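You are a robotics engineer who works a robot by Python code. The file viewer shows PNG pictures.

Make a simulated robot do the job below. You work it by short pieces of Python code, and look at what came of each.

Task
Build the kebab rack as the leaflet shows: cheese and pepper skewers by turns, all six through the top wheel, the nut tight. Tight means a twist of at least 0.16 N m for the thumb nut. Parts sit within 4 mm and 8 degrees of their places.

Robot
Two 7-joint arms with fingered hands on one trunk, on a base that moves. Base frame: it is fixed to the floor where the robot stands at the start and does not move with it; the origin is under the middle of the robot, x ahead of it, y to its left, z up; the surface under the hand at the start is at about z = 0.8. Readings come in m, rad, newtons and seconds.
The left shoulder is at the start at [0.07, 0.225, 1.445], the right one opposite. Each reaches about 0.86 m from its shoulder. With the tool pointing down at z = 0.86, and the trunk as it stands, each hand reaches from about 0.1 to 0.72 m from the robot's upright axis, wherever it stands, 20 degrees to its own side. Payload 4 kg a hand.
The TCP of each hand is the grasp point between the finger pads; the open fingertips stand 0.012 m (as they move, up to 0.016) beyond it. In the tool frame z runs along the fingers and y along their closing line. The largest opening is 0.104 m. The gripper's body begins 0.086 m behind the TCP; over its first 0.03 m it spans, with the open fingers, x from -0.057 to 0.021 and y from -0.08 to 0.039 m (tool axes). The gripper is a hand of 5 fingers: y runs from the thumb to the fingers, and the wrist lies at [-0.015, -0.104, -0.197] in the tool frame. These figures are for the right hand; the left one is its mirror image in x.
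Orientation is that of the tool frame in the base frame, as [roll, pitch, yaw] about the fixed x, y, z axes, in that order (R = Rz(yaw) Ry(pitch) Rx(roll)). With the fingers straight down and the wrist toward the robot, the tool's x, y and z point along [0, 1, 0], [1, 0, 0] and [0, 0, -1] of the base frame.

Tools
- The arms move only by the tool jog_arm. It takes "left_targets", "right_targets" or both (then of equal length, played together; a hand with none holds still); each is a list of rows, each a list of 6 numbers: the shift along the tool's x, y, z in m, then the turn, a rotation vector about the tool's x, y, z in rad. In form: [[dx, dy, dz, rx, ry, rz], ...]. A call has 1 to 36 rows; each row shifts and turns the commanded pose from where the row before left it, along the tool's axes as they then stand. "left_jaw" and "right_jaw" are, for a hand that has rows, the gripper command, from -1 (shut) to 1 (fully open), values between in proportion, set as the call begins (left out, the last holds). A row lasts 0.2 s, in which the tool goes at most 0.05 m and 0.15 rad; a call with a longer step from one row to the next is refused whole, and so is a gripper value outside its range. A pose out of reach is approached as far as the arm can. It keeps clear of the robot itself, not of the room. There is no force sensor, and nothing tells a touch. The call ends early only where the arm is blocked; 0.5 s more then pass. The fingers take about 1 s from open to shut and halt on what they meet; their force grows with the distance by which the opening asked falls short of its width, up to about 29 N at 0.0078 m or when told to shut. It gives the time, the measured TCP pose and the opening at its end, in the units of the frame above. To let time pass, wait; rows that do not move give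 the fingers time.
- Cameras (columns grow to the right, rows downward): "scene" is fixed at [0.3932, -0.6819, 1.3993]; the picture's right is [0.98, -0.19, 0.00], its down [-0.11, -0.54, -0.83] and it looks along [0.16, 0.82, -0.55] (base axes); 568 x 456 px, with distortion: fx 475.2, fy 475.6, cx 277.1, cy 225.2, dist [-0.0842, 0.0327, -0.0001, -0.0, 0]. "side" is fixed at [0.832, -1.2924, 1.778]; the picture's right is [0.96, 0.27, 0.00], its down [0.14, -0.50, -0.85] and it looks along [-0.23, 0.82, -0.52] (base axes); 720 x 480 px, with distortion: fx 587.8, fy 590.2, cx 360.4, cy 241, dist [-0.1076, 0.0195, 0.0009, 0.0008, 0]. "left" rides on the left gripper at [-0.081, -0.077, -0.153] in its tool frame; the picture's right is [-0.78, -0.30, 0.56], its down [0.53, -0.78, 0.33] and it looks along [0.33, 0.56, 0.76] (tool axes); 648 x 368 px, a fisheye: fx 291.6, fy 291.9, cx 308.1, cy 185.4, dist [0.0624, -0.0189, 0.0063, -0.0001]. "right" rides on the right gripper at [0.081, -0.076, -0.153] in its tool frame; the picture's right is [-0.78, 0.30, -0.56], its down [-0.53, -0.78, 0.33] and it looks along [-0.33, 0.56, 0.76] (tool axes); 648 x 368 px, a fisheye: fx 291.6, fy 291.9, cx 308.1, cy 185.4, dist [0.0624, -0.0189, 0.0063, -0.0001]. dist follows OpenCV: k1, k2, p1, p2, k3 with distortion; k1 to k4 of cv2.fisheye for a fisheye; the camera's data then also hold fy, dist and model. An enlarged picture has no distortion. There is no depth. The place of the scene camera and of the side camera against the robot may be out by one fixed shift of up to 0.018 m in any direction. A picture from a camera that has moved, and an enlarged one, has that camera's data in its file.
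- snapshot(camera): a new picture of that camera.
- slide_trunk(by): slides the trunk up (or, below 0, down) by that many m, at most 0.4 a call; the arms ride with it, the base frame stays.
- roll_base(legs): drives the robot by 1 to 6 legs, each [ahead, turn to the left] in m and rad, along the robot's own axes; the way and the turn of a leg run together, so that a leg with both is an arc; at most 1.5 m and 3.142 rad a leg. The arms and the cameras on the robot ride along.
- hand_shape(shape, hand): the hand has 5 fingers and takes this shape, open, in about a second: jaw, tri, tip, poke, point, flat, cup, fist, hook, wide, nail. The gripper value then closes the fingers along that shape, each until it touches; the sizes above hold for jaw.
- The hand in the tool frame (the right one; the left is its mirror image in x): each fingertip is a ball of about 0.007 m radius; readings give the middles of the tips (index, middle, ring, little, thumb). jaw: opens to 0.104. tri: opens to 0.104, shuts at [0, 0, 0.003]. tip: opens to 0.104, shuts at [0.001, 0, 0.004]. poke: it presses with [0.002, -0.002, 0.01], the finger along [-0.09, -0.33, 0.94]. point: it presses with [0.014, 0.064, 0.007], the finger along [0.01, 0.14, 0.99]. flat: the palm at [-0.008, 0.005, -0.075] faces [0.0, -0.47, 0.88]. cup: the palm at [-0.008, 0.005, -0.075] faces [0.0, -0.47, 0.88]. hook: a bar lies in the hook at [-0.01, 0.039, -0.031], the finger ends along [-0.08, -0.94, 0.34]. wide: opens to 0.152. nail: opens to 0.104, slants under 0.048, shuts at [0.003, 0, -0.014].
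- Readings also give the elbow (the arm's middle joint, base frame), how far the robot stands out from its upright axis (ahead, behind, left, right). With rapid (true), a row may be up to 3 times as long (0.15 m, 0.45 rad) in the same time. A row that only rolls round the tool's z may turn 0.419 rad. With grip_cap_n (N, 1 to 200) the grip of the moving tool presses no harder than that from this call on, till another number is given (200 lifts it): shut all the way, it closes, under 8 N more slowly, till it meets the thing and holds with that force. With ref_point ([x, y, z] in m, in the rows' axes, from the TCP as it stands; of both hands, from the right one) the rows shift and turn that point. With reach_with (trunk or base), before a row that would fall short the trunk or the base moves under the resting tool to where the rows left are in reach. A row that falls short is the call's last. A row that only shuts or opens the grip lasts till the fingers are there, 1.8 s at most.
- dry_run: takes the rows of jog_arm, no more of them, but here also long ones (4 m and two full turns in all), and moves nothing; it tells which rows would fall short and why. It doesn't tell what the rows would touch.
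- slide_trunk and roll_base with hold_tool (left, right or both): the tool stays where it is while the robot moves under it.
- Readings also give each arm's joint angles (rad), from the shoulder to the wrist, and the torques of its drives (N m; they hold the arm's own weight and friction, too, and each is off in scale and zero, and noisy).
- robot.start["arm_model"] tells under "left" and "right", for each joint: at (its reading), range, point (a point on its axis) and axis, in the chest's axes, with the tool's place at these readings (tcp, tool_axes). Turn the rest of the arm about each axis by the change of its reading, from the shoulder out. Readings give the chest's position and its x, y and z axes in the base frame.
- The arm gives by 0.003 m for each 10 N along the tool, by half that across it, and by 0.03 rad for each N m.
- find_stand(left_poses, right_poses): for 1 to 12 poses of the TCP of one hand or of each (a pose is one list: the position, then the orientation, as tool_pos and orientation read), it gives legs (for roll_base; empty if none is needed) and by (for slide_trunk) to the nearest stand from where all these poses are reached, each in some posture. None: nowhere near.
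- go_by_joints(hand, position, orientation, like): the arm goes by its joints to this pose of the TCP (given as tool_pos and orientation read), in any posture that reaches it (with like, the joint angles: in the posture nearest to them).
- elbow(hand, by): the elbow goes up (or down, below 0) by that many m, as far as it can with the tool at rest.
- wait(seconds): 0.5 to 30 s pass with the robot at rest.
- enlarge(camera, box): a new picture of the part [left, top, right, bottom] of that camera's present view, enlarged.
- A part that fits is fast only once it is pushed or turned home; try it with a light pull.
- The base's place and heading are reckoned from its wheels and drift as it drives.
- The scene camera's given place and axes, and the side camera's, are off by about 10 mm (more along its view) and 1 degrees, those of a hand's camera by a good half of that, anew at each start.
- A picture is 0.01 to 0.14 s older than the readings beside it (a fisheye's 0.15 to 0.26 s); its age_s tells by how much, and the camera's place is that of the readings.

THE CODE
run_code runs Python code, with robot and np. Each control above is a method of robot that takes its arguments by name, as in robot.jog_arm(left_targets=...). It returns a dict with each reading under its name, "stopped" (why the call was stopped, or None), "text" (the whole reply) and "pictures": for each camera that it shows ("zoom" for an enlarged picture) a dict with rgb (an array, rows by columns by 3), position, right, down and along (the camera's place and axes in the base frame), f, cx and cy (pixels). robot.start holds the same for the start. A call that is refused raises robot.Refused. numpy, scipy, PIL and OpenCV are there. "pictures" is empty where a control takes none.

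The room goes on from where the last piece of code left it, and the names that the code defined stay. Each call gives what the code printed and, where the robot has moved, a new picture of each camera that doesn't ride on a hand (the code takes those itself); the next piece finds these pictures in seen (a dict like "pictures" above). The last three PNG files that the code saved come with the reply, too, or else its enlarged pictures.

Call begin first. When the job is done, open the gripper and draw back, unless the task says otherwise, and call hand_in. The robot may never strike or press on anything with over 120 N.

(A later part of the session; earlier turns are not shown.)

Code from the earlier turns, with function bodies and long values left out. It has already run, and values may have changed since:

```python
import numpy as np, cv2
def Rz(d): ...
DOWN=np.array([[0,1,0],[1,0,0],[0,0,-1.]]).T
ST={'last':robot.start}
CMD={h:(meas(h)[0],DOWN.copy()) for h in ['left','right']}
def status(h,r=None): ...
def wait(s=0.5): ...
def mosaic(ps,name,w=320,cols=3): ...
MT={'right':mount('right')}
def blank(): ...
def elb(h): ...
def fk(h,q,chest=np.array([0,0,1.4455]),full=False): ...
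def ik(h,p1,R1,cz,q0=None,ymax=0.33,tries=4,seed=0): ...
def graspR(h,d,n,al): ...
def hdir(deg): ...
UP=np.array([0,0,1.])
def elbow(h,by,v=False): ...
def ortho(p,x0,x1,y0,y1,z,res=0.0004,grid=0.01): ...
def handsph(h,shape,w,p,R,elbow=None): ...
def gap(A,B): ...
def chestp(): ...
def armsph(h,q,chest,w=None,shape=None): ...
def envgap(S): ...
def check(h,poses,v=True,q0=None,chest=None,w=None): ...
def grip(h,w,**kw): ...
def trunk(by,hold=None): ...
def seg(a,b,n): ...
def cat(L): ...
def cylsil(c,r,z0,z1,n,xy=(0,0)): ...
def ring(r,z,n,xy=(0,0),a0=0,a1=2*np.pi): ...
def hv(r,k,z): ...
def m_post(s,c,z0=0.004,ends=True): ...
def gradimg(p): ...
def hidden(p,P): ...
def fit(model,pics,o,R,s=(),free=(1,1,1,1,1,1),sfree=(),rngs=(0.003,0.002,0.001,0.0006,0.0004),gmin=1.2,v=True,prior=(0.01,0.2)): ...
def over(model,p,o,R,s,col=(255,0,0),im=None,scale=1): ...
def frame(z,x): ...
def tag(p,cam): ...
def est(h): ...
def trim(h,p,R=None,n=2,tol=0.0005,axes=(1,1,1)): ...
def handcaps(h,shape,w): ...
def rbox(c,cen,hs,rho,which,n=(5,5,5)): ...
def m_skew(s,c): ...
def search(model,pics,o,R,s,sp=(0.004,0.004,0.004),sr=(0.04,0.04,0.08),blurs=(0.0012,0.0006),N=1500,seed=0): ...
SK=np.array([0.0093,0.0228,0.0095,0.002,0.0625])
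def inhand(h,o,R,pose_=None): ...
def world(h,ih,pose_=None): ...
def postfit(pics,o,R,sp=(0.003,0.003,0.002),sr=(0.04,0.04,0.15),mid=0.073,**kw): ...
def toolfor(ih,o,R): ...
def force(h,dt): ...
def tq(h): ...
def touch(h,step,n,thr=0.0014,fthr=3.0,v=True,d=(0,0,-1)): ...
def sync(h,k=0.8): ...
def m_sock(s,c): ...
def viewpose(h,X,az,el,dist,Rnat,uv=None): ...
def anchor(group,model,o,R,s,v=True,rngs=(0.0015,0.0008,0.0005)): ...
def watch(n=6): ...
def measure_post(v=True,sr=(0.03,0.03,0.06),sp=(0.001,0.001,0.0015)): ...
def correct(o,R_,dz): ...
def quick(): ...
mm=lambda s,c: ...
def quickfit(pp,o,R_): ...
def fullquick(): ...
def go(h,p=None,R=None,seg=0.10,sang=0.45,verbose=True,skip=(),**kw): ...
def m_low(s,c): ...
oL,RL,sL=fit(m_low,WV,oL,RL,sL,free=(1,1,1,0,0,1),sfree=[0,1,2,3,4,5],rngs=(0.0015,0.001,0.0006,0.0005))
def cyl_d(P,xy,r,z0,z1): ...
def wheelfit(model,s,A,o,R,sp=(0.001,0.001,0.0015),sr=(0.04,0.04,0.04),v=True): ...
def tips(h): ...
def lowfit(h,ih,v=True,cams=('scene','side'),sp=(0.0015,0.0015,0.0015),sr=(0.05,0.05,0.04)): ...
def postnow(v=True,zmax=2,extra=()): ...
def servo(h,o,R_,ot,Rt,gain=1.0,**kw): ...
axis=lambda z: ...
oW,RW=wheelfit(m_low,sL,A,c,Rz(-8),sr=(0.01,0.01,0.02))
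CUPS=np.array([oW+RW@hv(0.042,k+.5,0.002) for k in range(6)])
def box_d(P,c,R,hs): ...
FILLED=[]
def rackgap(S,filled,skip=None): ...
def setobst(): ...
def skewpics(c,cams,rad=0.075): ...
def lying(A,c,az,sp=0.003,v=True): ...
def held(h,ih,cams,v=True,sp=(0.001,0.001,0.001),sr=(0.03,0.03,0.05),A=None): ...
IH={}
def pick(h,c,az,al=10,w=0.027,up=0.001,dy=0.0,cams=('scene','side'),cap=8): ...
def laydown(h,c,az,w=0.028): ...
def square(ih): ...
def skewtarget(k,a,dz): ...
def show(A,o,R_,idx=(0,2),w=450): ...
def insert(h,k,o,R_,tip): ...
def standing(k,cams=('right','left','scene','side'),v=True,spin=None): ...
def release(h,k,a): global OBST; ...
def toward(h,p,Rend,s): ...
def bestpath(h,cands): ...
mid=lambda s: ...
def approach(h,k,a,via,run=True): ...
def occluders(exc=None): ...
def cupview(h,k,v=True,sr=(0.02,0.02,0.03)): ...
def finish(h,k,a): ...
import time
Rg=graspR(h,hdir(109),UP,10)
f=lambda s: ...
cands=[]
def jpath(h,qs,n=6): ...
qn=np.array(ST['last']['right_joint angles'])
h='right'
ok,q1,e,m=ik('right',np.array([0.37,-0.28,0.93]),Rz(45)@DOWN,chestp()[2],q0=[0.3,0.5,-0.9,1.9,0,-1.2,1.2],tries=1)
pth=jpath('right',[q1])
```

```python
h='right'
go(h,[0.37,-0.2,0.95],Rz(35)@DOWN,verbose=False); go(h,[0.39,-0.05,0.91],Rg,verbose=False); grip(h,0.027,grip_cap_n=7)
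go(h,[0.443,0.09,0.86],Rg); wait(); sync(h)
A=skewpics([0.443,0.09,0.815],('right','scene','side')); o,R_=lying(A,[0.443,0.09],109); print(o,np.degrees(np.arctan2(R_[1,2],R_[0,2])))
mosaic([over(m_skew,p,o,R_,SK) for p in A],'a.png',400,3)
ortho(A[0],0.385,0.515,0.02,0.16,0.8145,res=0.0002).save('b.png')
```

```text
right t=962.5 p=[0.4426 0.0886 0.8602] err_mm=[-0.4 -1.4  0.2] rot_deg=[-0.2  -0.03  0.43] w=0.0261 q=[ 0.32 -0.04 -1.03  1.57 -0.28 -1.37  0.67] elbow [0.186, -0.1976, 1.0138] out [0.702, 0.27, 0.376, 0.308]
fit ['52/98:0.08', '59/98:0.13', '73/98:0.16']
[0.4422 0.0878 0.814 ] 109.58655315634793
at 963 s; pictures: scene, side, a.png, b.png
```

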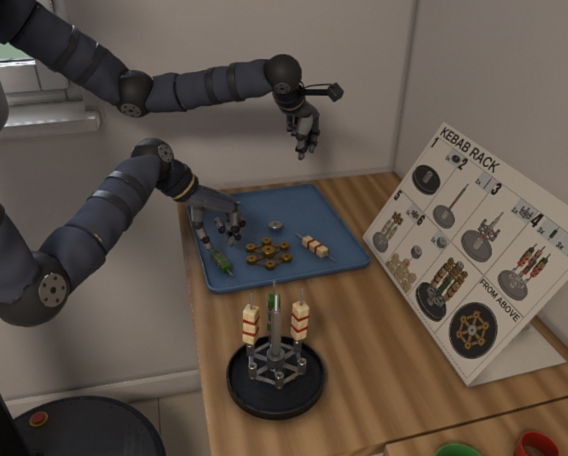

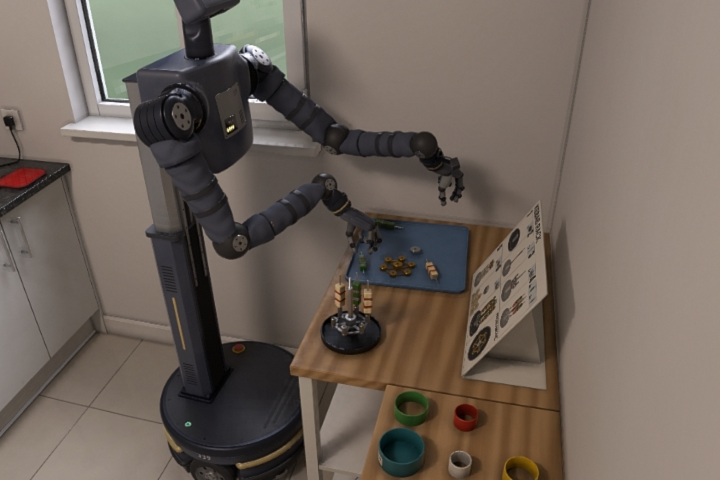

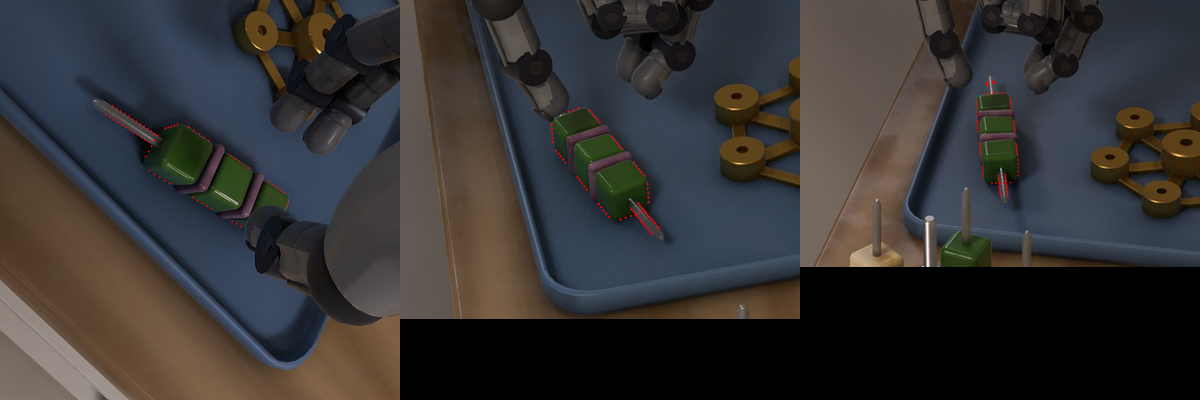

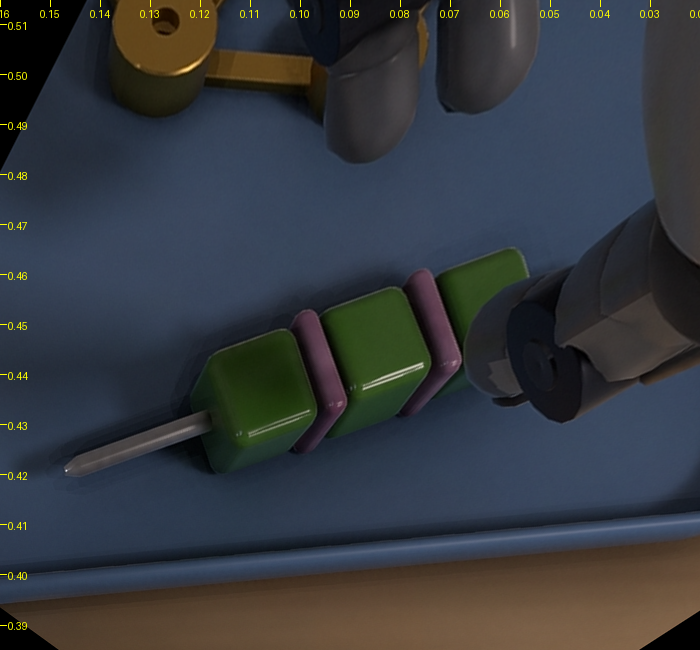

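```python
pick('right',[0.4422,0.0878],109.6,al=10)
```

```text
right t=964.1 p=[0.4418 0.0885 0.8589] err_mm=[-0.4  0.7 -0.8] rot_deg=[-0.    0.09  0.22] w=0.0261 q=[ 0.32 -0.03 -1.03  1.57 -0.27 -1.37  0.67] elbow [0.1863, -0.1945, 1.015] out [0.703, 0.27, 0.376, 0.308]
fit ['42/98:0.12', '51/98:0.18', '77/98:0.17']
skewer [0.4422 0.0879 0.8133] 109.7
trim right left over mm [ 0.7 -1.4 -0.2]
down [ 0.9  1.8 -0.8] F [ 0.2 -0.1 -0.6]
[  9.1  13.9   4.   -8.7  15.1   4.3  -0.6 -16.1   2.8]
[  9.1  13.9   4.   -8.7  15.1   4.3  -0.6 -16.1   2.8]
fit ['46/98:0.05', '57/98:0.15', '43/98:0.09']
held at [0.4421 0.0878 0.8349] in hand [-1.4 -0.2  4.2] axis [ 0.982 -0.014 -0.19 ] face [-0.19  -0.075 -0.979]
at 974 s; pictures: scene, side, a.png
```

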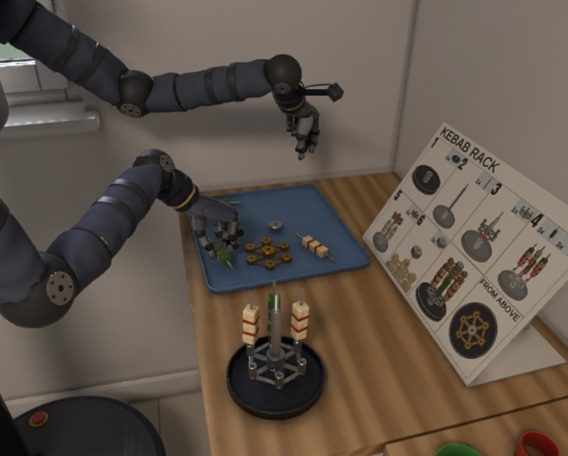

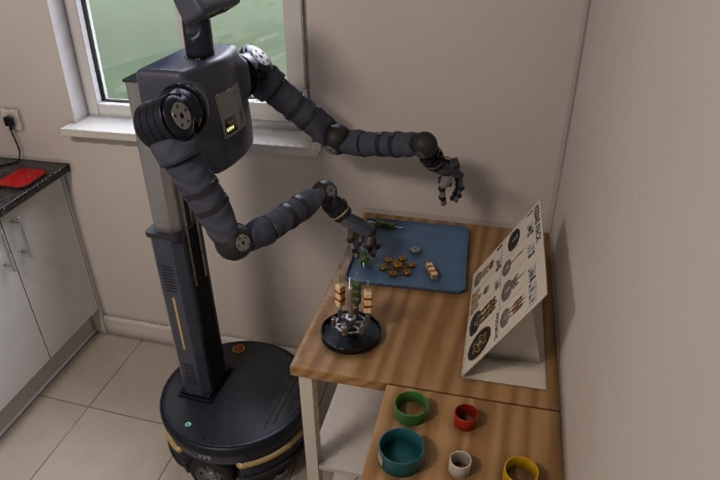

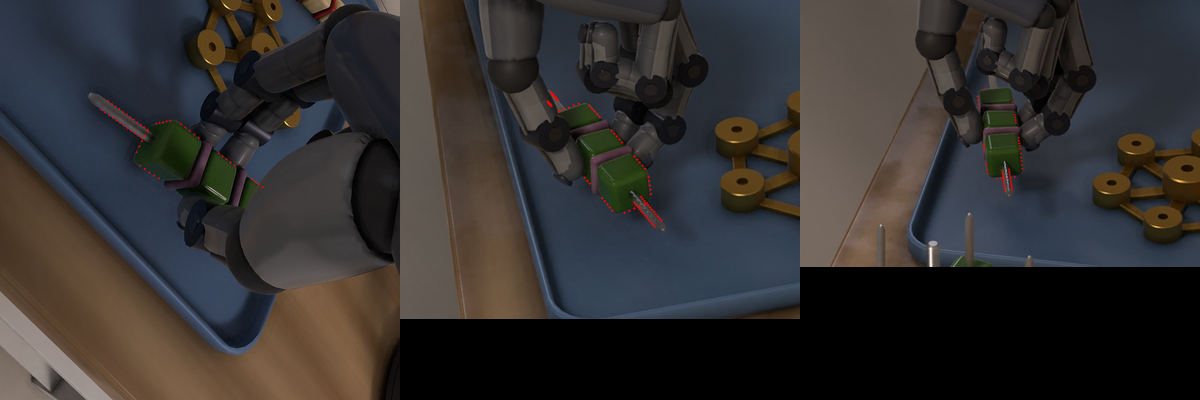

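```python
h='right'; k=5
IH[h]=square(IH[h])
for a in (234.5,239.5,244.5):
    p,R_=toolfor(IH[h],*skewtarget(k,a,-0.022)); print(a,p.round(3),[rackgap(handsph(h,'tri',w,p,R_),FILLED) for w in (0.016,0.025)])
for via in ([([0.38,-0.05,0.93],0.3),([0.35,-0.2,0.94],0.7),([0.40,-0.33,0.94],1)],
            [([0.38,-0.05,0.93],0.1),([0.35,-0.2,0.94],0.3),([0.40,-0.33,0.94],0.7)],
            [([0.38,-0.05,0.93],0.6),([0.37,-0.2,0.94],1),([0.40,-0.33,0.94],1)]):
    approach(h,k,239.5,via,run=False)
blank()
```

```text
234.5 [ 0.529 -0.243  0.904] [{'post': 6.8, 'cups': 15.7, 'dish': 38.3, 's2': 36.3, 's0': 15.9, 's1': 40.1}, {'post': 3.5, 'cups': 15.7, 'dish': 38.3, 's2': 33.0, 's0': 16.0, 's1': 37.0}]
239.5 [ 0.529 -0.243  0.904] [{'post': 9.0, 'cups': 18.8, 'dish': 38.5, 's2': 39.5, 's0': 17.2, 's1': 41.2}, {'post': 5.8, 'cups': 18.8, 'dish': 38.5, 's2': 36.0, 's0': 17.6, 's1': 38.4}]
244.5 [ 0.529 -0.243  0.904] [{'post': 11.0, 'cups': 22.1, 'dish': 38.7, 's2': 42.2, 's0': 18.6, 's1': 42.3}, {'post': 7.6, 'cups': 22.1, 'dish': 38.7, 's2': 38.6, 's0': 19.3, 's1': 39.9}]
sim right: short 0.0 margin [0.41 0.38 1.47 0.21 2.56 0.54 1.  ] q [-0.08  0.68 -0.4   1.5   0.19  0.25  1.87] elbow [ 0.066 -0.426  1.062] {'wall': 229, 'sill': 212, 'table': 36, 'leaf': 237, 'obst': 9, 'arm': 63}
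sim right: short 0.0 margin [0.4  0.38 1.47 0.12 2.46 0.51 1.12] q [-0.07  0.71 -0.45  1.5   0.35  0.26  1.75] elbow [ 0.071 -0.433  1.068] {'wall': 229, 'sill': 212, 'table': 36, 'leaf': 237, 'obst': 9, 'arm': 63}
sim right: short 0.0 margin [0.48 0.38 1.47 0.32 2.62 0.54 0.91] q [-0.09  0.66 -0.37  1.5   0.08  0.24  1.96] elbow [ 0.064 -0.422  1.059] {'wall': 229, 'sill': 212, 'table': 36, 'leaf': 237, 'obst': 9, 'arm': 63}
at 974 s; pictures: a.png
```

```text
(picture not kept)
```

```python
def segd(P,a,b):
    d=b-a; t=np.clip((P-a)@d/(d@d),0,1); return np.linalg.norm(P-a-t[:,None]*d,axis=1)
def viewsearch(k,a,cz,azs,els=(18,28,38),dists=(0.24,),yaws=(-80,-55,-30),top=8):
    pr,Rr=toolfor(IH['right'],*skewtarget(k,a,0.003)); ok,qr,e,m=ik('right',pr,Rr,cz,q0=[-0.08,0.68,-0.4,1.5,0.19,-0.1,1.87],tries=1)
    SR=armsph('right',qr,np.array([0,0,cz])); Oc=occluders(); out=[]; X=CUPS[k]+[0,0,0.015]
    t,Rm=MT['left']
    for az in azs:
      for el in els:
        for dist in dists:
          oc=X+dist*(np.cos(np.radians(el))*hdir(az)+np.sin(np.radians(el))*UP)
          vis=[min((segd(Oc[0],Y,oc)-Oc[1]).min(),(segd(SR[0],Y,oc)-SR[1]).min()) for Y in CUPS[k]+np.outer([0.0,0.01,0.025],UP)]
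          if min(vis)<0.002: continue
          for yw in yaws:
            p,R=viewpose('left',X,az,el,dist,Rz(yw)@DOWN); g=envgap(handsph('left','tri',0.027,p,R))
            if min(g['table'],g['leaf'],g['obst'])<0.02: continue
            ok,q,e,m=ik('left',p,R,cz,q0=[0.9,0.2,-1,1.3,0.7,-1.1,0.4],tries=1)
            if not ok or m<0.25: continue
            S=armsph('left',q,np.array([0,0,cz])); g=envgap(S); g['arm']=gap(S,SR)
            if min(g.values())<0.02: continue
            print(az,el,dist,yw,'vis',np.round(np.array(vis)*1000),p.round(3),q.round(2),round(m,2),{k_:int(v*1000) for k_,v in g.items()})
viewsearch(5,242,1.325,range(20,150,10))
blank()
```

```text
130 18 0.24 -80 vis [4. 4. 5.] [ 0.556 -0.144  0.949] [ 0.5   0.2  -1.09  1.36  0.95  0.1  -0.8 ] 0.6 {'wall': 77, 'sill': 34, 'table': 124, 'leaf': 244, 'obst': 24, 'arm': 69}
130 18 0.24 -55 vis [4. 4. 5.] [ 0.56  -0.129  0.921] [ 0.48  0.2  -1.1   1.29  1.13  0.21 -0.64] 0.6 {'wall': 76, 'sill': 32, 'table': 95, 'leaf': 228, 'obst': 39, 'arm': 83}
130 18 0.24 -30 vis [4. 4. 5.] [ 0.555 -0.12   0.891] [ 0.41  0.16 -1.04  1.22  1.14  0.25 -0.41] 0.57 {'wall': 86, 'sill': 39, 'table': 65, 'leaf': 210, 'obst': 50, 'arm': 97}
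130 28 0.24 -80 vis [4. 4. 4.] [ 0.564 -0.156  0.96 ] [ 0.68  0.21 -1.24  1.41 -0.2  -0.21  0.54] 0.61 {'wall': 75, 'sill': 60, 'table': 137, 'leaf': 246, 'obst': 22, 'arm': 61}
130 28 0.24 -55 vis [4. 4. 4.] [ 0.565 -0.136  0.933] [ 0.58  0.21 -1.16  1.38 -0.47 -0.22  1.04] 0.61 {'wall': 73, 'sill': 40, 'table': 108, 'leaf': 227, 'obst': 37, 'arm': 78}
130 28 0.24 -30 vis [4. 4. 4.] [ 0.557 -0.123  0.903] [ 0.46  0.19 -1.05  1.36 -0.55 -0.24  1.32] 0.59 {'wall': 80, 'sill': 34, 'table': 80, 'leaf': 213, 'obst': 48, 'arm': 93}
130 38 0.24 -80 vis [4. 4. 4.] [ 0.574 -0.17   0.968] [ 0.82  0.16 -1.29  1.39  0.31 -0.4   0.15] 0.56 {'wall': 94, 'sill': 102, 'table': 147, 'leaf': 244, 'obst': 28, 'arm': 55}
130 38 0.24 -55 vis [4. 4. 4.] [ 0.572 -0.145  0.942] [ 0.74  0.19 -1.25  1.4   0.06 -0.42  0.66] 0.6 {'wall': 81, 'sill': 75, 'table': 121, 'leaf': 225, 'obst': 39, 'arm': 72}
130 38 0.24 -30 vis [4. 4. 4.] [ 0.561 -0.127  0.915] [ 0.63  0.21 -1.2   1.42 -0.11 -0.49  1.07] 0.61 {'wall': 75, 'sill': 49, 'table': 94, 'leaf': 214, 'obst': 46, 'arm': 90}
at 974 s; pictures: a.png
```

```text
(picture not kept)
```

```python
def viewsearch2(k,a,cz,azs,N=250,seed=0,top=8,els=(15,42),dists=(0.15,0.24),vmin=0.004):
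    pr,Rr=toolfor(IH['right'],*skewtarget(k,a,0.003)); ok,qr,e,m=ik('right',pr,Rr,cz,q0=[-0.08,0.68,-0.4,1.5,0.19,-0.1,1.87],tries=1); print('right',ok,qr.round(2))
    SR=armsph('right',qr,np.array([0,0,cz])); Oc=occluders(); out=[]; X=CUPS[k]+[0,0,0.015]; rg=np.random.default_rng(seed); t0=time.time()
    for i in range(N):
        if time.time()-t0>50: break
        az=rg.uniform(*azs); el=rg.uniform(*els); dist=rg.uniform(*dists); yw=rg.uniform(-120,20); uv=(rg.uniform(400,560),rg.uniform(110,260))
        oc=X+dist*(np.cos(np.radians(el))*hdir(az)+np.sin(np.radians(el))*UP)
        vis=min(min((segd(Oc[0],Y,oc)-Oc[1]).min(),(segd(SR[0],Y,oc)-SR[1]).min()) for Y in CUPS[k]+np.outer([0.0,0.01,0.025],UP))
        if vis<vmin: continue
        p,R=viewpose('left',X,az,el,dist,Rz(yw)@DOWN,uv); Hs=handsph('left','tri',0.027,p,R); g=envgap(Hs)
        if min(g['table'],g['leaf'],g['obst'],gap(Hs,SR))<0.02: continue
        if np.linalg.norm(p+R@[0.015,-0.104,-0.197]-[0.07,0.225,cz])>0.655: continue
        ok,q,e,m=ik('left',p,R,cz,q0=[0.9,0.2,-1,1.3,0.7,-1.1,0.4],tries=1)
        if not ok or m<0.25: continue
        S=armsph('left',q,np.array([0,0,cz])); g=envgap(S); g['arm']=gap(S,SR)
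        if min(g.values())<0.02: continue
        out.append((min(vis,0.01)*10+min(min(g.values()),0.04)*3-dist*0.5,p,R,f"az {az:.0f} el {el:.0f} d {dist:.2f} yaw {yw:.0f} uv {np.round(uv)} vis {vis*1000:.0f} {p.round(3)} {q.round(2)} {m:.2f} "+str({k_:int(v*1000) for k_,v in g.items()})))
    out.sort(key=lambda x:-x[0])
    for o in out[:top]: print(o[3])
    return out
V5=viewsearch2(5,242,1.24,(20,70),N=3000)
blank()
```

```text
right True [-0.09  0.93 -0.39  1.83  1.14  0.07  1.14]
at 974 s; pictures: a.png
```

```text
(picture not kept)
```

```python
k=5;a=242;cz=1.24
pr,Rr=toolfor(IH['right'],*skewtarget(k,a,0.003)); ok,qr,e,m=ik('right',pr,Rr,cz,q0=[-0.08,0.68,-0.4,1.5,0.19,-0.1,1.87],tries=1)
SR=armsph('right',qr,np.array([0,0,cz])); Oc=occluders(); X=CUPS[k]+[0,0,0.015]
for az in (30,40,50,60,70,80,100,110,120,130,140):
  for el in (20,35):
    dist=0.2; oc=X+dist*(np.cos(np.radians(el))*hdir(az)+np.sin(np.radians(el))*UP)
    v1=[(segd(Oc[0],Y,oc)-Oc[1]).min() for Y in CUPS[k]+np.outer([0.0,0.01,0.025],UP)]; v2=[(segd(SR[0],Y,oc)-SR[1]).min() for Y in CUPS[k]+np.outer([0.0,0.01,0.025],UP)]
    s=''
    for yw in(-90,-55,-20):
        p,R=viewpose('left',X,az,el,dist,Rz(yw)@DOWN); Hs=handsph('left','tri',0.027,p,R); g=envgap(Hs)
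        s+=f" | {p.round(2)} wr {np.linalg.norm(p+R@[0.015,-0.104,-0.197]-[0.07,0.225,cz]):.2f} {int(1000*min(g['table'],g['leaf'],g['obst']))} {int(1000*gap(Hs,SR))}"
    print(az,el,np.round(np.array(v1)*1000),np.round(np.array(v2)*1000),s)
blank()
```

```text
30 20 [24. 23. 23.] [45. 37. 25.]  | [ 0.62 -0.28  0.83] wr 0.88 -8 75 | [ 0.6  -0.24  0.81] wr 0.86 -13 101 | [ 0.58 -0.19  0.8 ] wr 0.81 -18 118
30 35 [23. 23. 23.] [36. 30. 20.]  | [ 0.62 -0.27  0.85] wr 0.85 31 72 | [ 0.62 -0.22  0.82] wr 0.82 3 101 | [ 0.59 -0.17  0.82] wr 0.77 -8 112
40 20 [19. 18. 18.] [46. 38. 26.]  | [ 0.62 -0.27  0.84] wr 0.85 6 73 | [ 0.61 -0.24  0.81] wr 0.83 -9 100 | [ 0.58 -0.19  0.8 ] wr 0.79 -18 117
40 35 [18. 18. 18.] [38. 32. 22.]  | [ 0.63 -0.26  0.86] wr 0.82 39 70 | [ 0.62 -0.22  0.83] wr 0.79 11 97 | [ 0.59 -0.18  0.82] wr 0.75 -9 112
50 20 [13. 13. 13.] [47. 39. 27.]  | [ 0.63 -0.26  0.86] wr 0.82 26 71 | [ 0.62 -0.23  0.82] wr 0.80 3 96 | [ 0.58 -0.2   0.8 ] wr 0.76 -17 115
50 35 [13. 13. 13.] [39. 33. 23.]  | [ 0.63 -0.26  0.87] wr 0.79 48 67 | [ 0.62 -0.22  0.83] wr 0.77 20 94 | [ 0.59 -0.18  0.82] wr 0.72 -6 110
60 20 [6. 7. 7.] [48. 40. 28.]  | [ 0.63 -0.25  0.87] wr 0.78 44 68 | [ 0.62 -0.23  0.83] wr 0.77 11 93 | [ 0.59 -0.2   0.8 ] wr 0.73 -15 112
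60 35 [7. 6. 6.] [41. 35. 24.]  | [ 0.63 -0.25  0.88] wr 0.76 57 64 | [ 0.62 -0.21  0.84] wr 0.74 28 91 | [ 0.59 -0.18  0.82] wr 0.69 0 108
70 20 [-0. -0. -0.] [49. 41. 28.]  | [ 0.63 -0.24  0.88] wr 0.74 55 66 | [ 0.62 -0.22  0.84] wr 0.73 19 90 | [ 0.59 -0.19  0.81] wr 0.71 -10 109
70 35 [-0. -0. -0.] [42. 36. 25.]  | [ 0.63 -0.24  0.89] wr 0.72 67 62 | [ 0.62 -0.21  0.85] wr 0.70 35 88 | [ 0.59 -0.18  0.83] wr 0.67 7 106
80 20 [-7. -8. -8.] [50. 41. 28.]  | [ 0.63 -0.22  0.89] wr 0.70 66 65 | [ 0.62 -0.21  0.85] wr 0.70 28 87 | [ 0.6  -0.19  0.82] wr 0.67 -3 106
80 35 [-8. -7. -7.] [44. 37. 26.]  | [ 0.63 -0.23  0.9 ] wr 0.68 73 59 | [ 0.62 -0.2   0.86] wr 0.67 43 85 | [ 0.59 -0.17  0.83] wr 0.64 11 103
100 20 [0. 0. 0.] [51. 42. 29.]  | [ 0.62 -0.2   0.92] wr 0.62 49 54 | [ 0.62 -0.18  0.87] wr 0.62 46 79 | [ 0.6  -0.17  0.83] wr 0.61 8 99
100 35 [0. 0. 0.] [42. 36. 26.]  | [ 0.62 -0.21  0.92] wr 0.61 52 50 | [ 0.62 -0.18  0.88] wr 0.60 55 77 | [ 0.59 -0.16  0.85] wr 0.58 19 97
110 20 [-5. -5. -5.] [51. 42. 29.]  | [ 0.61 -0.19  0.93] wr 0.57 34 49 | [ 0.61 -0.17  0.89] wr 0.58 52 75 | [ 0.59 -0.16  0.84] wr 0.58 13 96
110 35 [-5. -5. -4.] [40. 34. 24.]  | [ 0.61 -0.21  0.93] wr 0.57 41 44 | [ 0.61 -0.18  0.89] wr 0.57 52 71 | [ 0.59 -0.16  0.86] wr 0.55 25 94
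120 20 [-4. -4. -4.] [50. 42. 29.]  | [ 0.59 -0.19  0.94] wr 0.54 21 43 | [ 0.6  -0.17  0.9 ] wr 0.55 46 70 | [ 0.58 -0.16  0.86] wr 0.55 19 93
120 35 [-4. -4. -3.] [39. 33. 23.]  | [ 0.6  -0.2   0.94] wr 0.54 34 39 | [ 0.6  -0.17  0.91] wr 0.54 48 66 | [ 0.58 -0.15  0.87] wr 0.53 31 90
130 20 [4. 4. 4.] [49. 41. 29.]  | [ 0.58 -0.18  0.95] wr 0.51 15 38 | [ 0.58 -0.16  0.91] wr 0.52 36 65 | [ 0.57 -0.15  0.87] wr 0.52 27 90
130 35 [5. 4. 5.] [37. 31. 22.]  | [ 0.59 -0.2   0.95] wr 0.52 30 34 | [ 0.59 -0.17  0.92] wr 0.51 36 60 | [ 0.57 -0.15  0.88] wr 0.50 38 87
140 20 [-4. -4. -4.] [48. 41. 29.]  | [ 0.56 -0.19  0.96] wr 0.48 14 34 | [ 0.57 -0.16  0.92] wr 0.49 23 59 | [ 0.56 -0.14  0.88] wr 0.50 33 86
140 35 [-4. -4. -2.] [36. 30. 21.]  | [ 0.58 -0.2   0.96] wr 0.50 18 30 | [ 0.58 -0.17  0.93] wr 0.49 26 54 | [ 0.56 -0.14  0.89] wr 0.49 32 83
at 974 s; pictures: a.png
```

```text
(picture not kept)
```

```python
h='right'; k=5; a=242
approach(h,k,a,[([0.38,-0.05,0.93],0.3),([0.35,-0.2,0.94],0.7),([0.40,-0.33,0.94],1)])
VP5=viewpose('left',CUPS[5]+[0,0,0.015],130,33,0.225,Rz(-50)@DOWN)
h='left'
path=[(np.array([0.64,0.12,0.94]),Rz(20)@DOWN),(np.array([0.62,-0.02,0.93]),Rz(-35)@DOWN),(VP5[0]+[0.02,0.04,0.005],VP5[1]),VP5]
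check(h,path); print(VP5[0]); blank()
```

```text
sim right: short 0.0 margin [0.43 0.38 1.47 0.21 2.5  0.54 0.98] q [-0.04  0.73 -0.47  1.47  0.23  0.29  1.88] elbow [ 0.078 -0.438  1.072] {'wall': 229, 'sill': 212, 'table': 36, 'leaf': 236, 'obst': 10, 'arm': 63}
right t=989.5 p=[ 0.5294 -0.2428  0.9357] err_mm=[0.1 0.3 1.3] rot_deg=[-0.02 -0.08  0.13] w=0.0163 q=[-0.07  0.78 -0.44  1.59  0.28  0.22  1.86] elbow [0.0738, -0.4493, 1.0849] out [0.703, 0.27, 0.375, 0.529]
sim left: short 0.0 margin [1.6  0.45 1.65 1.11 2.3  0.38 1.76] q [ 0.45  0.05 -0.87  1.33  0.29 -0.32  0.06] elbow [0.226 0.227 1.031] {'wall': 52, 'sill': 44, 'table': 101, 'leaf': 141, 'obst': 38, 'arm': 72}
[ 0.5756 -0.1464  0.9239]
at 990 s; pictures: scene, side, a.png
```

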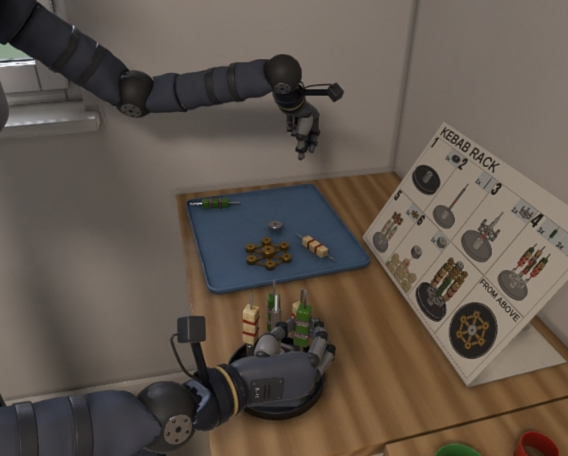

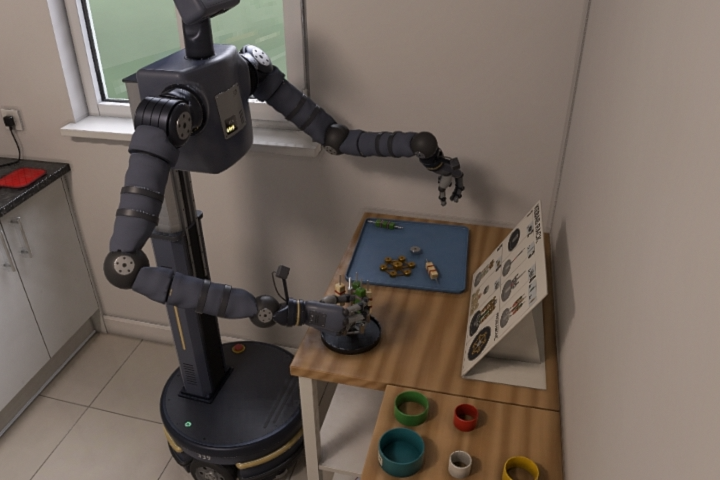

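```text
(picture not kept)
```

```python
grip('left',0.012)
for p,R_ in path: go('left',p,R_,seg=0.05,sang=0.3,verbose=False)
print(status('left'),elb('left')); wait()
o,R_,tip,A=cupview('right',5)
mosaic([over(m_low,A[i],oW,RW,sL,col=(0,255,0),im=over(m_skew,A[i],o,R_,SK)) for i in (0,1,2,4)],'a.png',550,2)
```

```text
left t=1001.2 p=[ 0.5752 -0.1484  0.9251] err_mm=[-0.4 -2.   1.2] rot_deg=[0.07 0.11 0.34] w=0.0128 q=[ 0.44  0.04 -0.86  1.33  0.28 -0.32  0.06] elbow [0.2233, 0.2237, 1.0332] out [0.61, 0.27, 0.308, 0.529]
fit ['65/98:0.10', '25/98:0.07', '49/98:0.16', '47/98:0.06', '48/98:0.07']
tip-cup mm [-1.2  1.   9.8] lean deg [ 0.9 -0.3] anchor [-0.3 -0.7  0.4]
at 1002 s; pictures: scene, side, a.png
```

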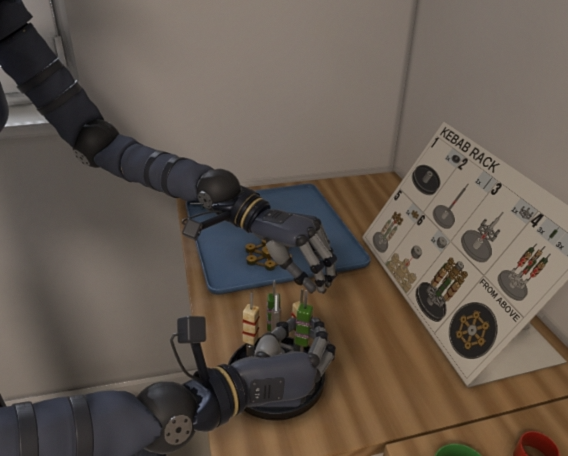

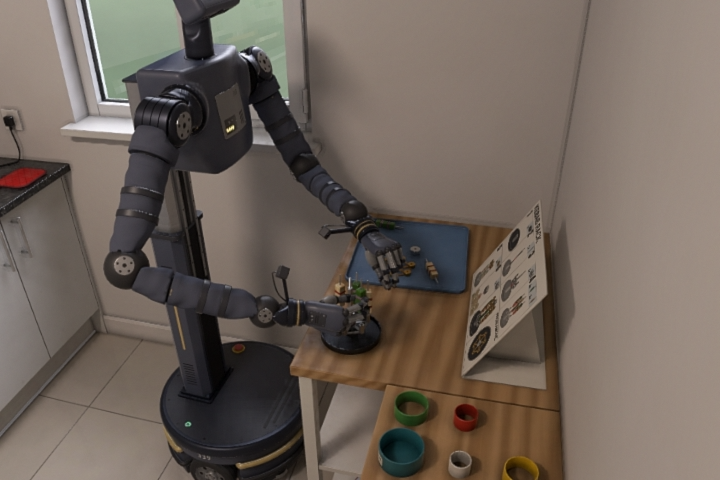

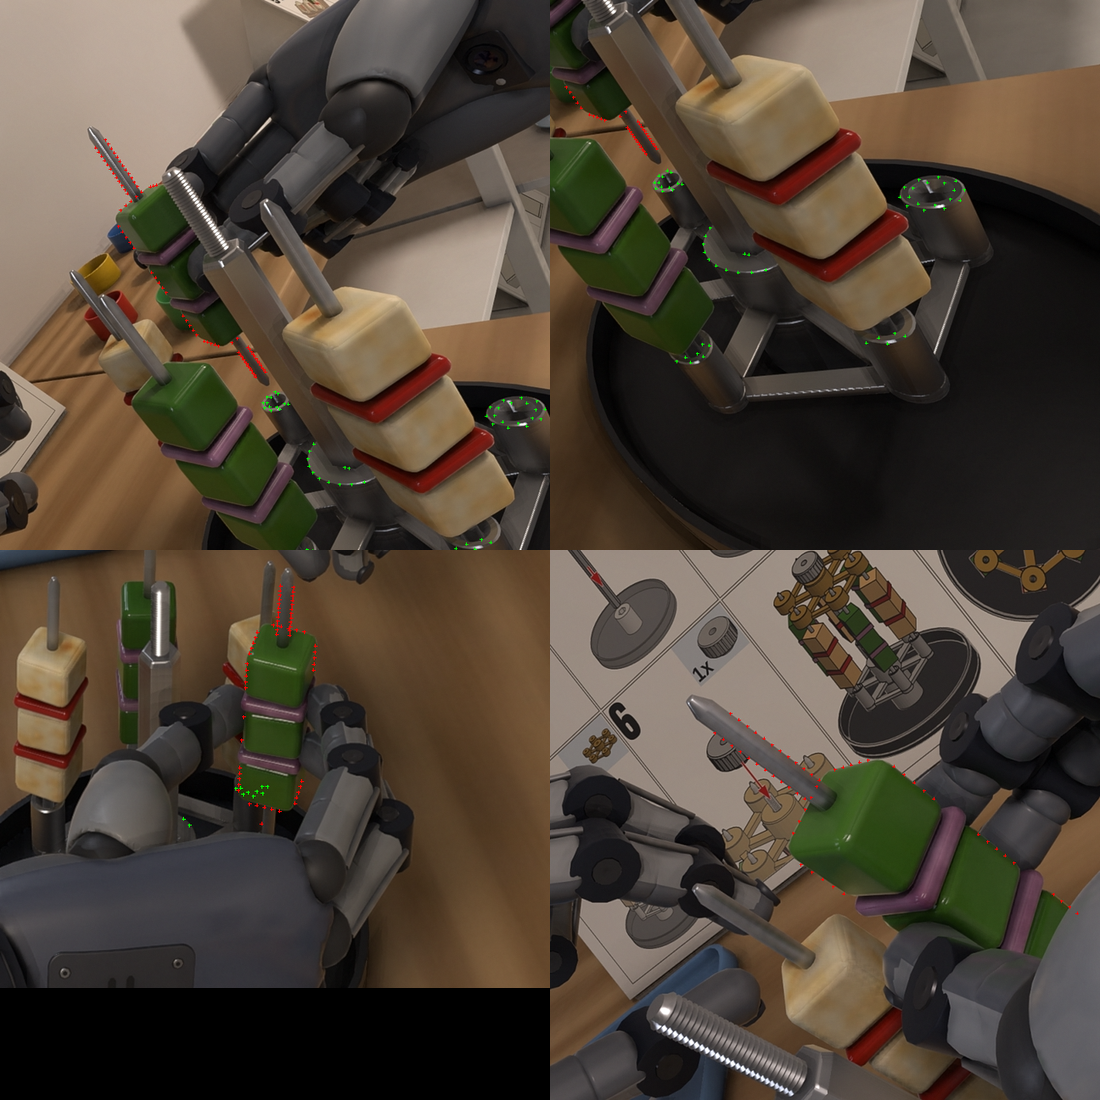

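```python
o,R_,tip,A=insert('right',5,o,R_,tip)
```

```text
tip-cup mm [0.1 0.1 3.4] lean deg [ 0.1 -0.2] anchor [-0.3 -0.5  0.3]
F [-1.7 -0.7  0.5]
tip-cup mm [ 1.1 -0.  -8.4] lean deg [-1.5  0.3] anchor [-0.3 -0.6  0.3]
p [ 0.5297 -0.2444  0.9122] lag 0.2 F [-0.8  0.1  0.5] M [-0.09  0.14 -0.05]
p [ 0.5289 -0.2449  0.9098] lag -0.2 F [ 1.1  0.6 -0.5] M [0.01 0.   0.03]
p [ 0.5293 -0.2442  0.9085] lag 0.5 F [0.3 0.5 0.1] M [-0.06  0.08 -0.03]
p [ 0.5286 -0.2442  0.9061] lag 0.1 F [-0.3  0.5  1. ] M [-0.16  0.23  0.01]
p [ 0.5306 -0.2447  0.9041] lag 0.1 F [ 1.9  1.2 -0. ] M [-0.01 -0.05 -0.  ]
p [ 0.5295 -0.2444  0.9024] lag 0.4 F [1.4 0.8 3.4] M [-0.1   0.17 -0.1 ]
True
fit ['28/98:0.16', '23/98:0.17', '43/98:0.14', '41/98:0.12', '42/98:0.11']
tip-cup mm [ -0.1  -1.  -22.2] lean deg [0.2 0. ] anchor [ 0.4 -0.1  0.3]
at 1012 s; pictures: scene, side, a.png
```

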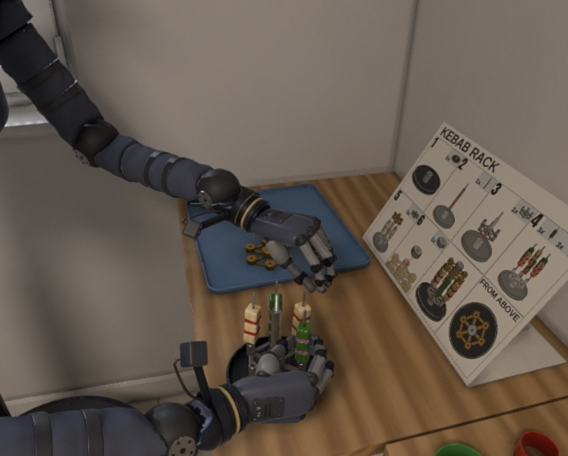

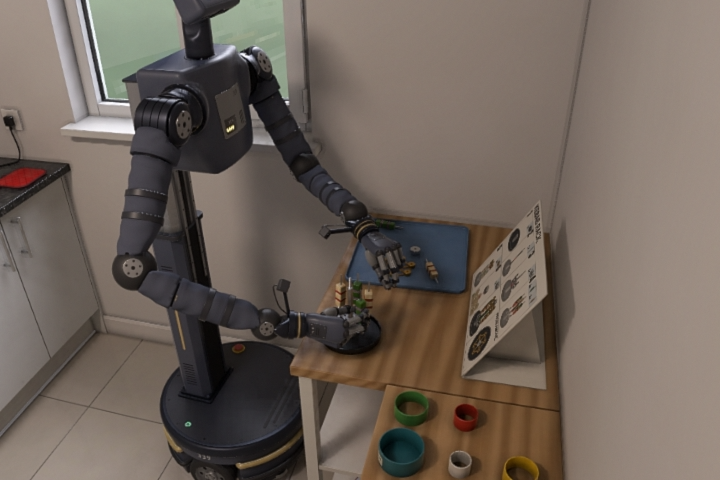

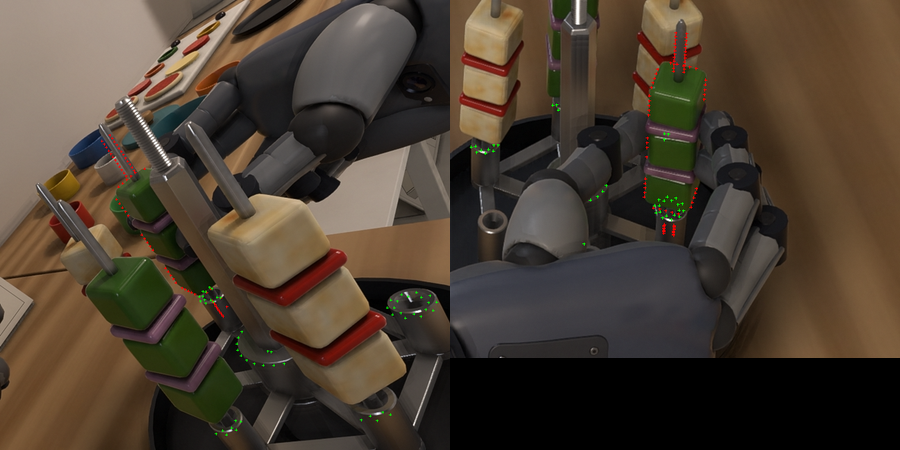

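```python
release('right',5,242); print(FILLED,status('right'),elb('right'))
```

```text
fit ['56/98:0.09', '50/98:0.19', '44/98:0.21', '38/98:0.29']
skewer 5: foot [  0.2   0.1 -20.1] top [  3.4  -2.6 104.8] spin 5.6
[2, 0, 1, 5] right t=1018.4 p=[ 0.5097 -0.3344  0.9307] err_mm=[ 0.2 -1.3  1.5] rot_deg=[ 0.12 -0.16  0.14] w=0.0239 q=[-0.11  0.93 -0.43  1.43  0.27  0.46  2.  ] elbow [0.0657, -0.4837, 1.1172] out [0.61, 0.27, 0.308, 0.558]
at 1018 s; pictures: scene, side, a.png
```

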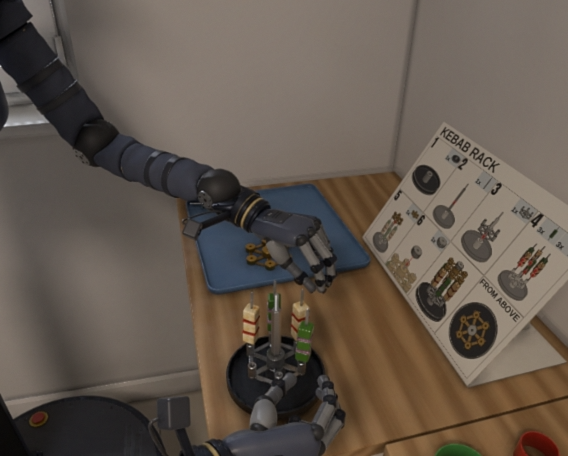

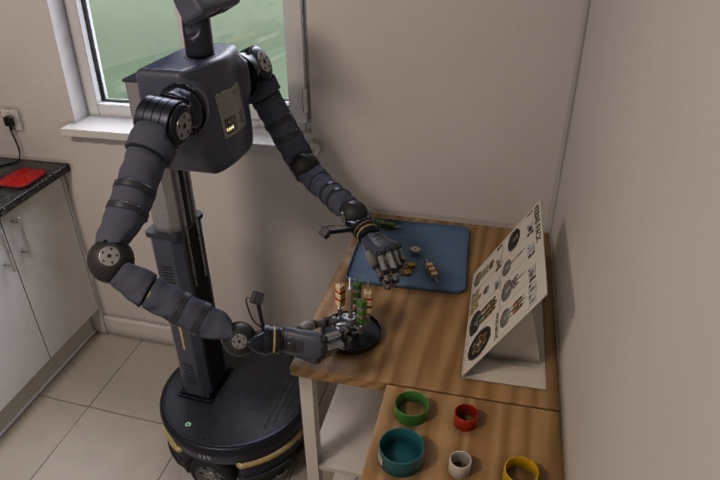

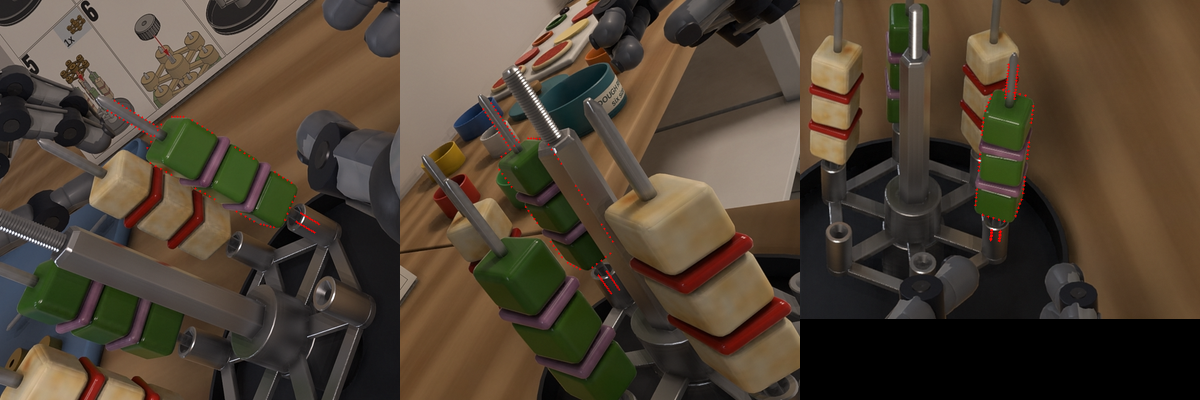

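```python
go('right',[0.47,-0.36,0.92],verbose=False)
h='left'
for p,R_ in path[::-1][1:3]: go('left',p,R_,seg=0.05,sang=0.3,verbose=False)
go(h,[0.58,0.05,0.87],Rz(10)@DOWN,seg=0.04,sang=0.25)
trunk(1.444-chestp()[2])
for al in (-10,0,10):
    Rg=graspR(h,hdir(354),UP,al); print(al)
    check(h,[(np.array([0.55,0.15,0.90]),Rz(50)@DOWN),(np.array([0.47,0.29,0.87]),Rg),(np.array([0.453,0.328,0.86]),Rg),(np.array([0.453,0.328,0.818]),Rg)])
blank()
```

```text
left t=1026.4 p=[0.5789 0.0484 0.8704] err_mm=[-1.1 -1.6  0.4] rot_deg=[-0.05  0.26  0.32] w=0.0128 q=[ 0.52  0.13 -0.8   1.42 -0.07 -1.32  0.97] elbow [0.2437, 0.2505, 1.0473] out [0.631, 0.27, 0.327, 0.565]
chest [0.0006, -0.0011, 1.4439] None
left t=1028.4 p=[0.5809 0.0476 0.9918] err_mm=[ 0.9 -2.4  1.8] rot_deg=[-0.05  0.26  0.21] w=0.0128 q=[ 0.52  0.13 -0.81  1.41 -0.07 -1.32  0.98] elbow [0.2479, 0.2513, 1.1665] out [0.632, 0.27, 0.328, 0.564]
right t=1028.4 p=[ 0.4698 -0.36    1.0404] err_mm=[-0.2 -0.   0.4] rot_deg=[ 0.12 -0.16  0.14] w=0.0239 q=[-0.25  0.96 -0.35  1.43  0.29  0.56  1.98] elbow [0.0391, -0.4904, 1.2527] out [0.632, 0.27, 0.328, 0.564]
-10
sim left: short 0.0 margin [1.21 0.49 1.76 1.08 2.46 0.53 0.97] q [ 0.09  0.28 -0.4   1.26 -0.39 -1.29  2.04] elbow [0.117 0.307 1.127] {'wall': 26, 'sill': 39, 'table': 5, 'leaf': 203, 'obst': 183, 'arm': 291}
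0
sim left: short 0.0 margin [1.31 0.49 1.76 1.1  2.5  0.41 1.11] q [ 0.19  0.24 -0.41  1.15 -0.33 -1.41  1.89] elbow [0.148 0.297 1.131] {'wall': 37, 'sill': 46, 'table': 6, 'leaf': 203, 'obst': 183, 'arm': 291}
10
sim left: short 0.1 margin [1.41 0.49 1.76 0.96 2.52 0.31 1.22] q [ 0.3   0.2  -0.42  1.   -0.3  -1.51  1.78] elbow [0.184 0.284 1.139] {'wall': 47, 'sill': 58, 'table': 5, 'leaf': 203, 'obst': 183, 'arm': 291}
at 1028 s; pictures: scene, side, a.png
```

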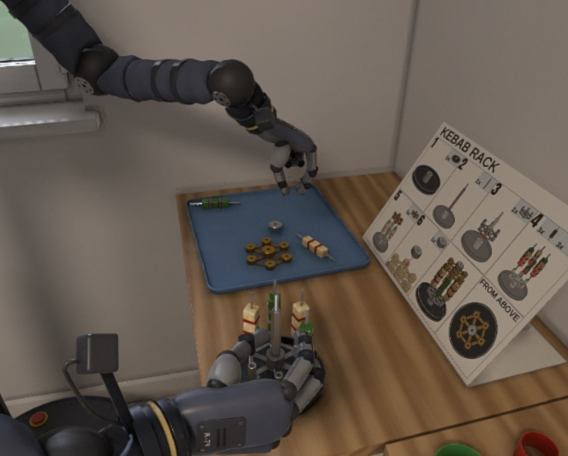

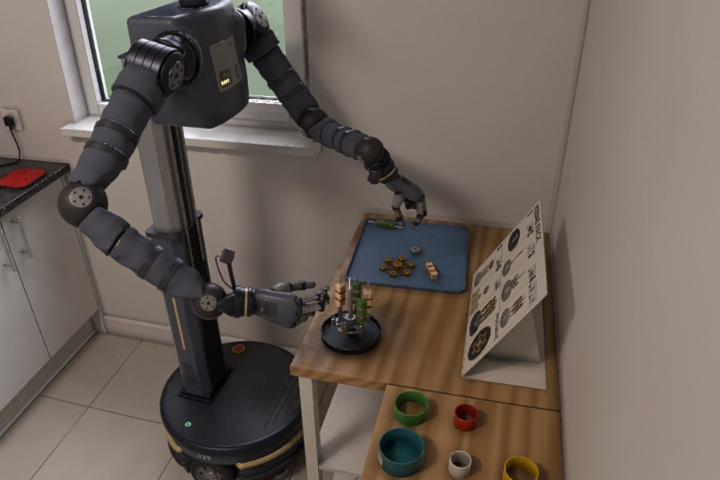

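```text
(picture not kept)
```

```python
h='left'; Rg=graspR(h,hdir(354),UP,5); grip(h,0.027,grip_cap_n=7)
for p,R_ in [(np.array([0.55,0.15,0.90]),Rz(50)@DOWN),(np.array([0.47,0.29,0.87]),Rg),(np.array([0.453,0.328,0.86]),Rg)]: go(h,p,R_,seg=0.05,sang=0.3)
wait(); sync(h)
A=skewpics([0.453,0.328,0.815],('left','scene','side')); o,R_=lying(A,[0.453,0.328],354); print(o,np.degrees(np.arctan2(R_[1,2],R_[0,2])))
mosaic([over(m_skew,p,o,R_,SK) for p in A],'a.png',400,3)
ortho(A[0],0.375,0.525,0.26,0.40,0.8145,res=0.0002).save('b.png')
```

```text
left t=1031.9 p=[0.5499 0.1479 0.8993] err_mm=[-0.1 -2.1 -0.7] rot_deg=[ 0.27 -0.    0.09] w=0.0284 q=[ 0.39  0.08 -0.65  1.2  -0.36 -1.42  1.53] elbow [0.2086, 0.2386, 1.1452] out [0.595, 0.27, 0.312, 0.564]
left t=1035.4 p=[0.4693 0.2883 0.8713] err_mm=[-0.7 -1.7  1.3] rot_deg=[-0.17  0.35  0.2 ] w=0.0284 q=[ 0.26  0.18 -0.42  1.24 -0.33 -1.65  1.79] elbow [0.1689, 0.2783, 1.139] out [0.51, 0.27, 0.348, 0.564]
left t=1036.3 p=[0.452  0.3261 0.8616] err_mm=[-1.  -1.9  1.6] rot_deg=[-0.07  0.17 -0.04] w=0.0284 q=[ 0.2   0.26 -0.38  1.29 -0.3  -1.6   1.77] elbow [0.1542, 0.3035, 1.132] out [0.508, 0.27, 0.386, 0.564]
fit ['49/98:0.07', '78/98:0.11', '69/98:0.08']
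[0.4535 0.3238 0.814 ] -6.34488812122279
at 1037 s; pictures: scene, side, a.png, b.png
```

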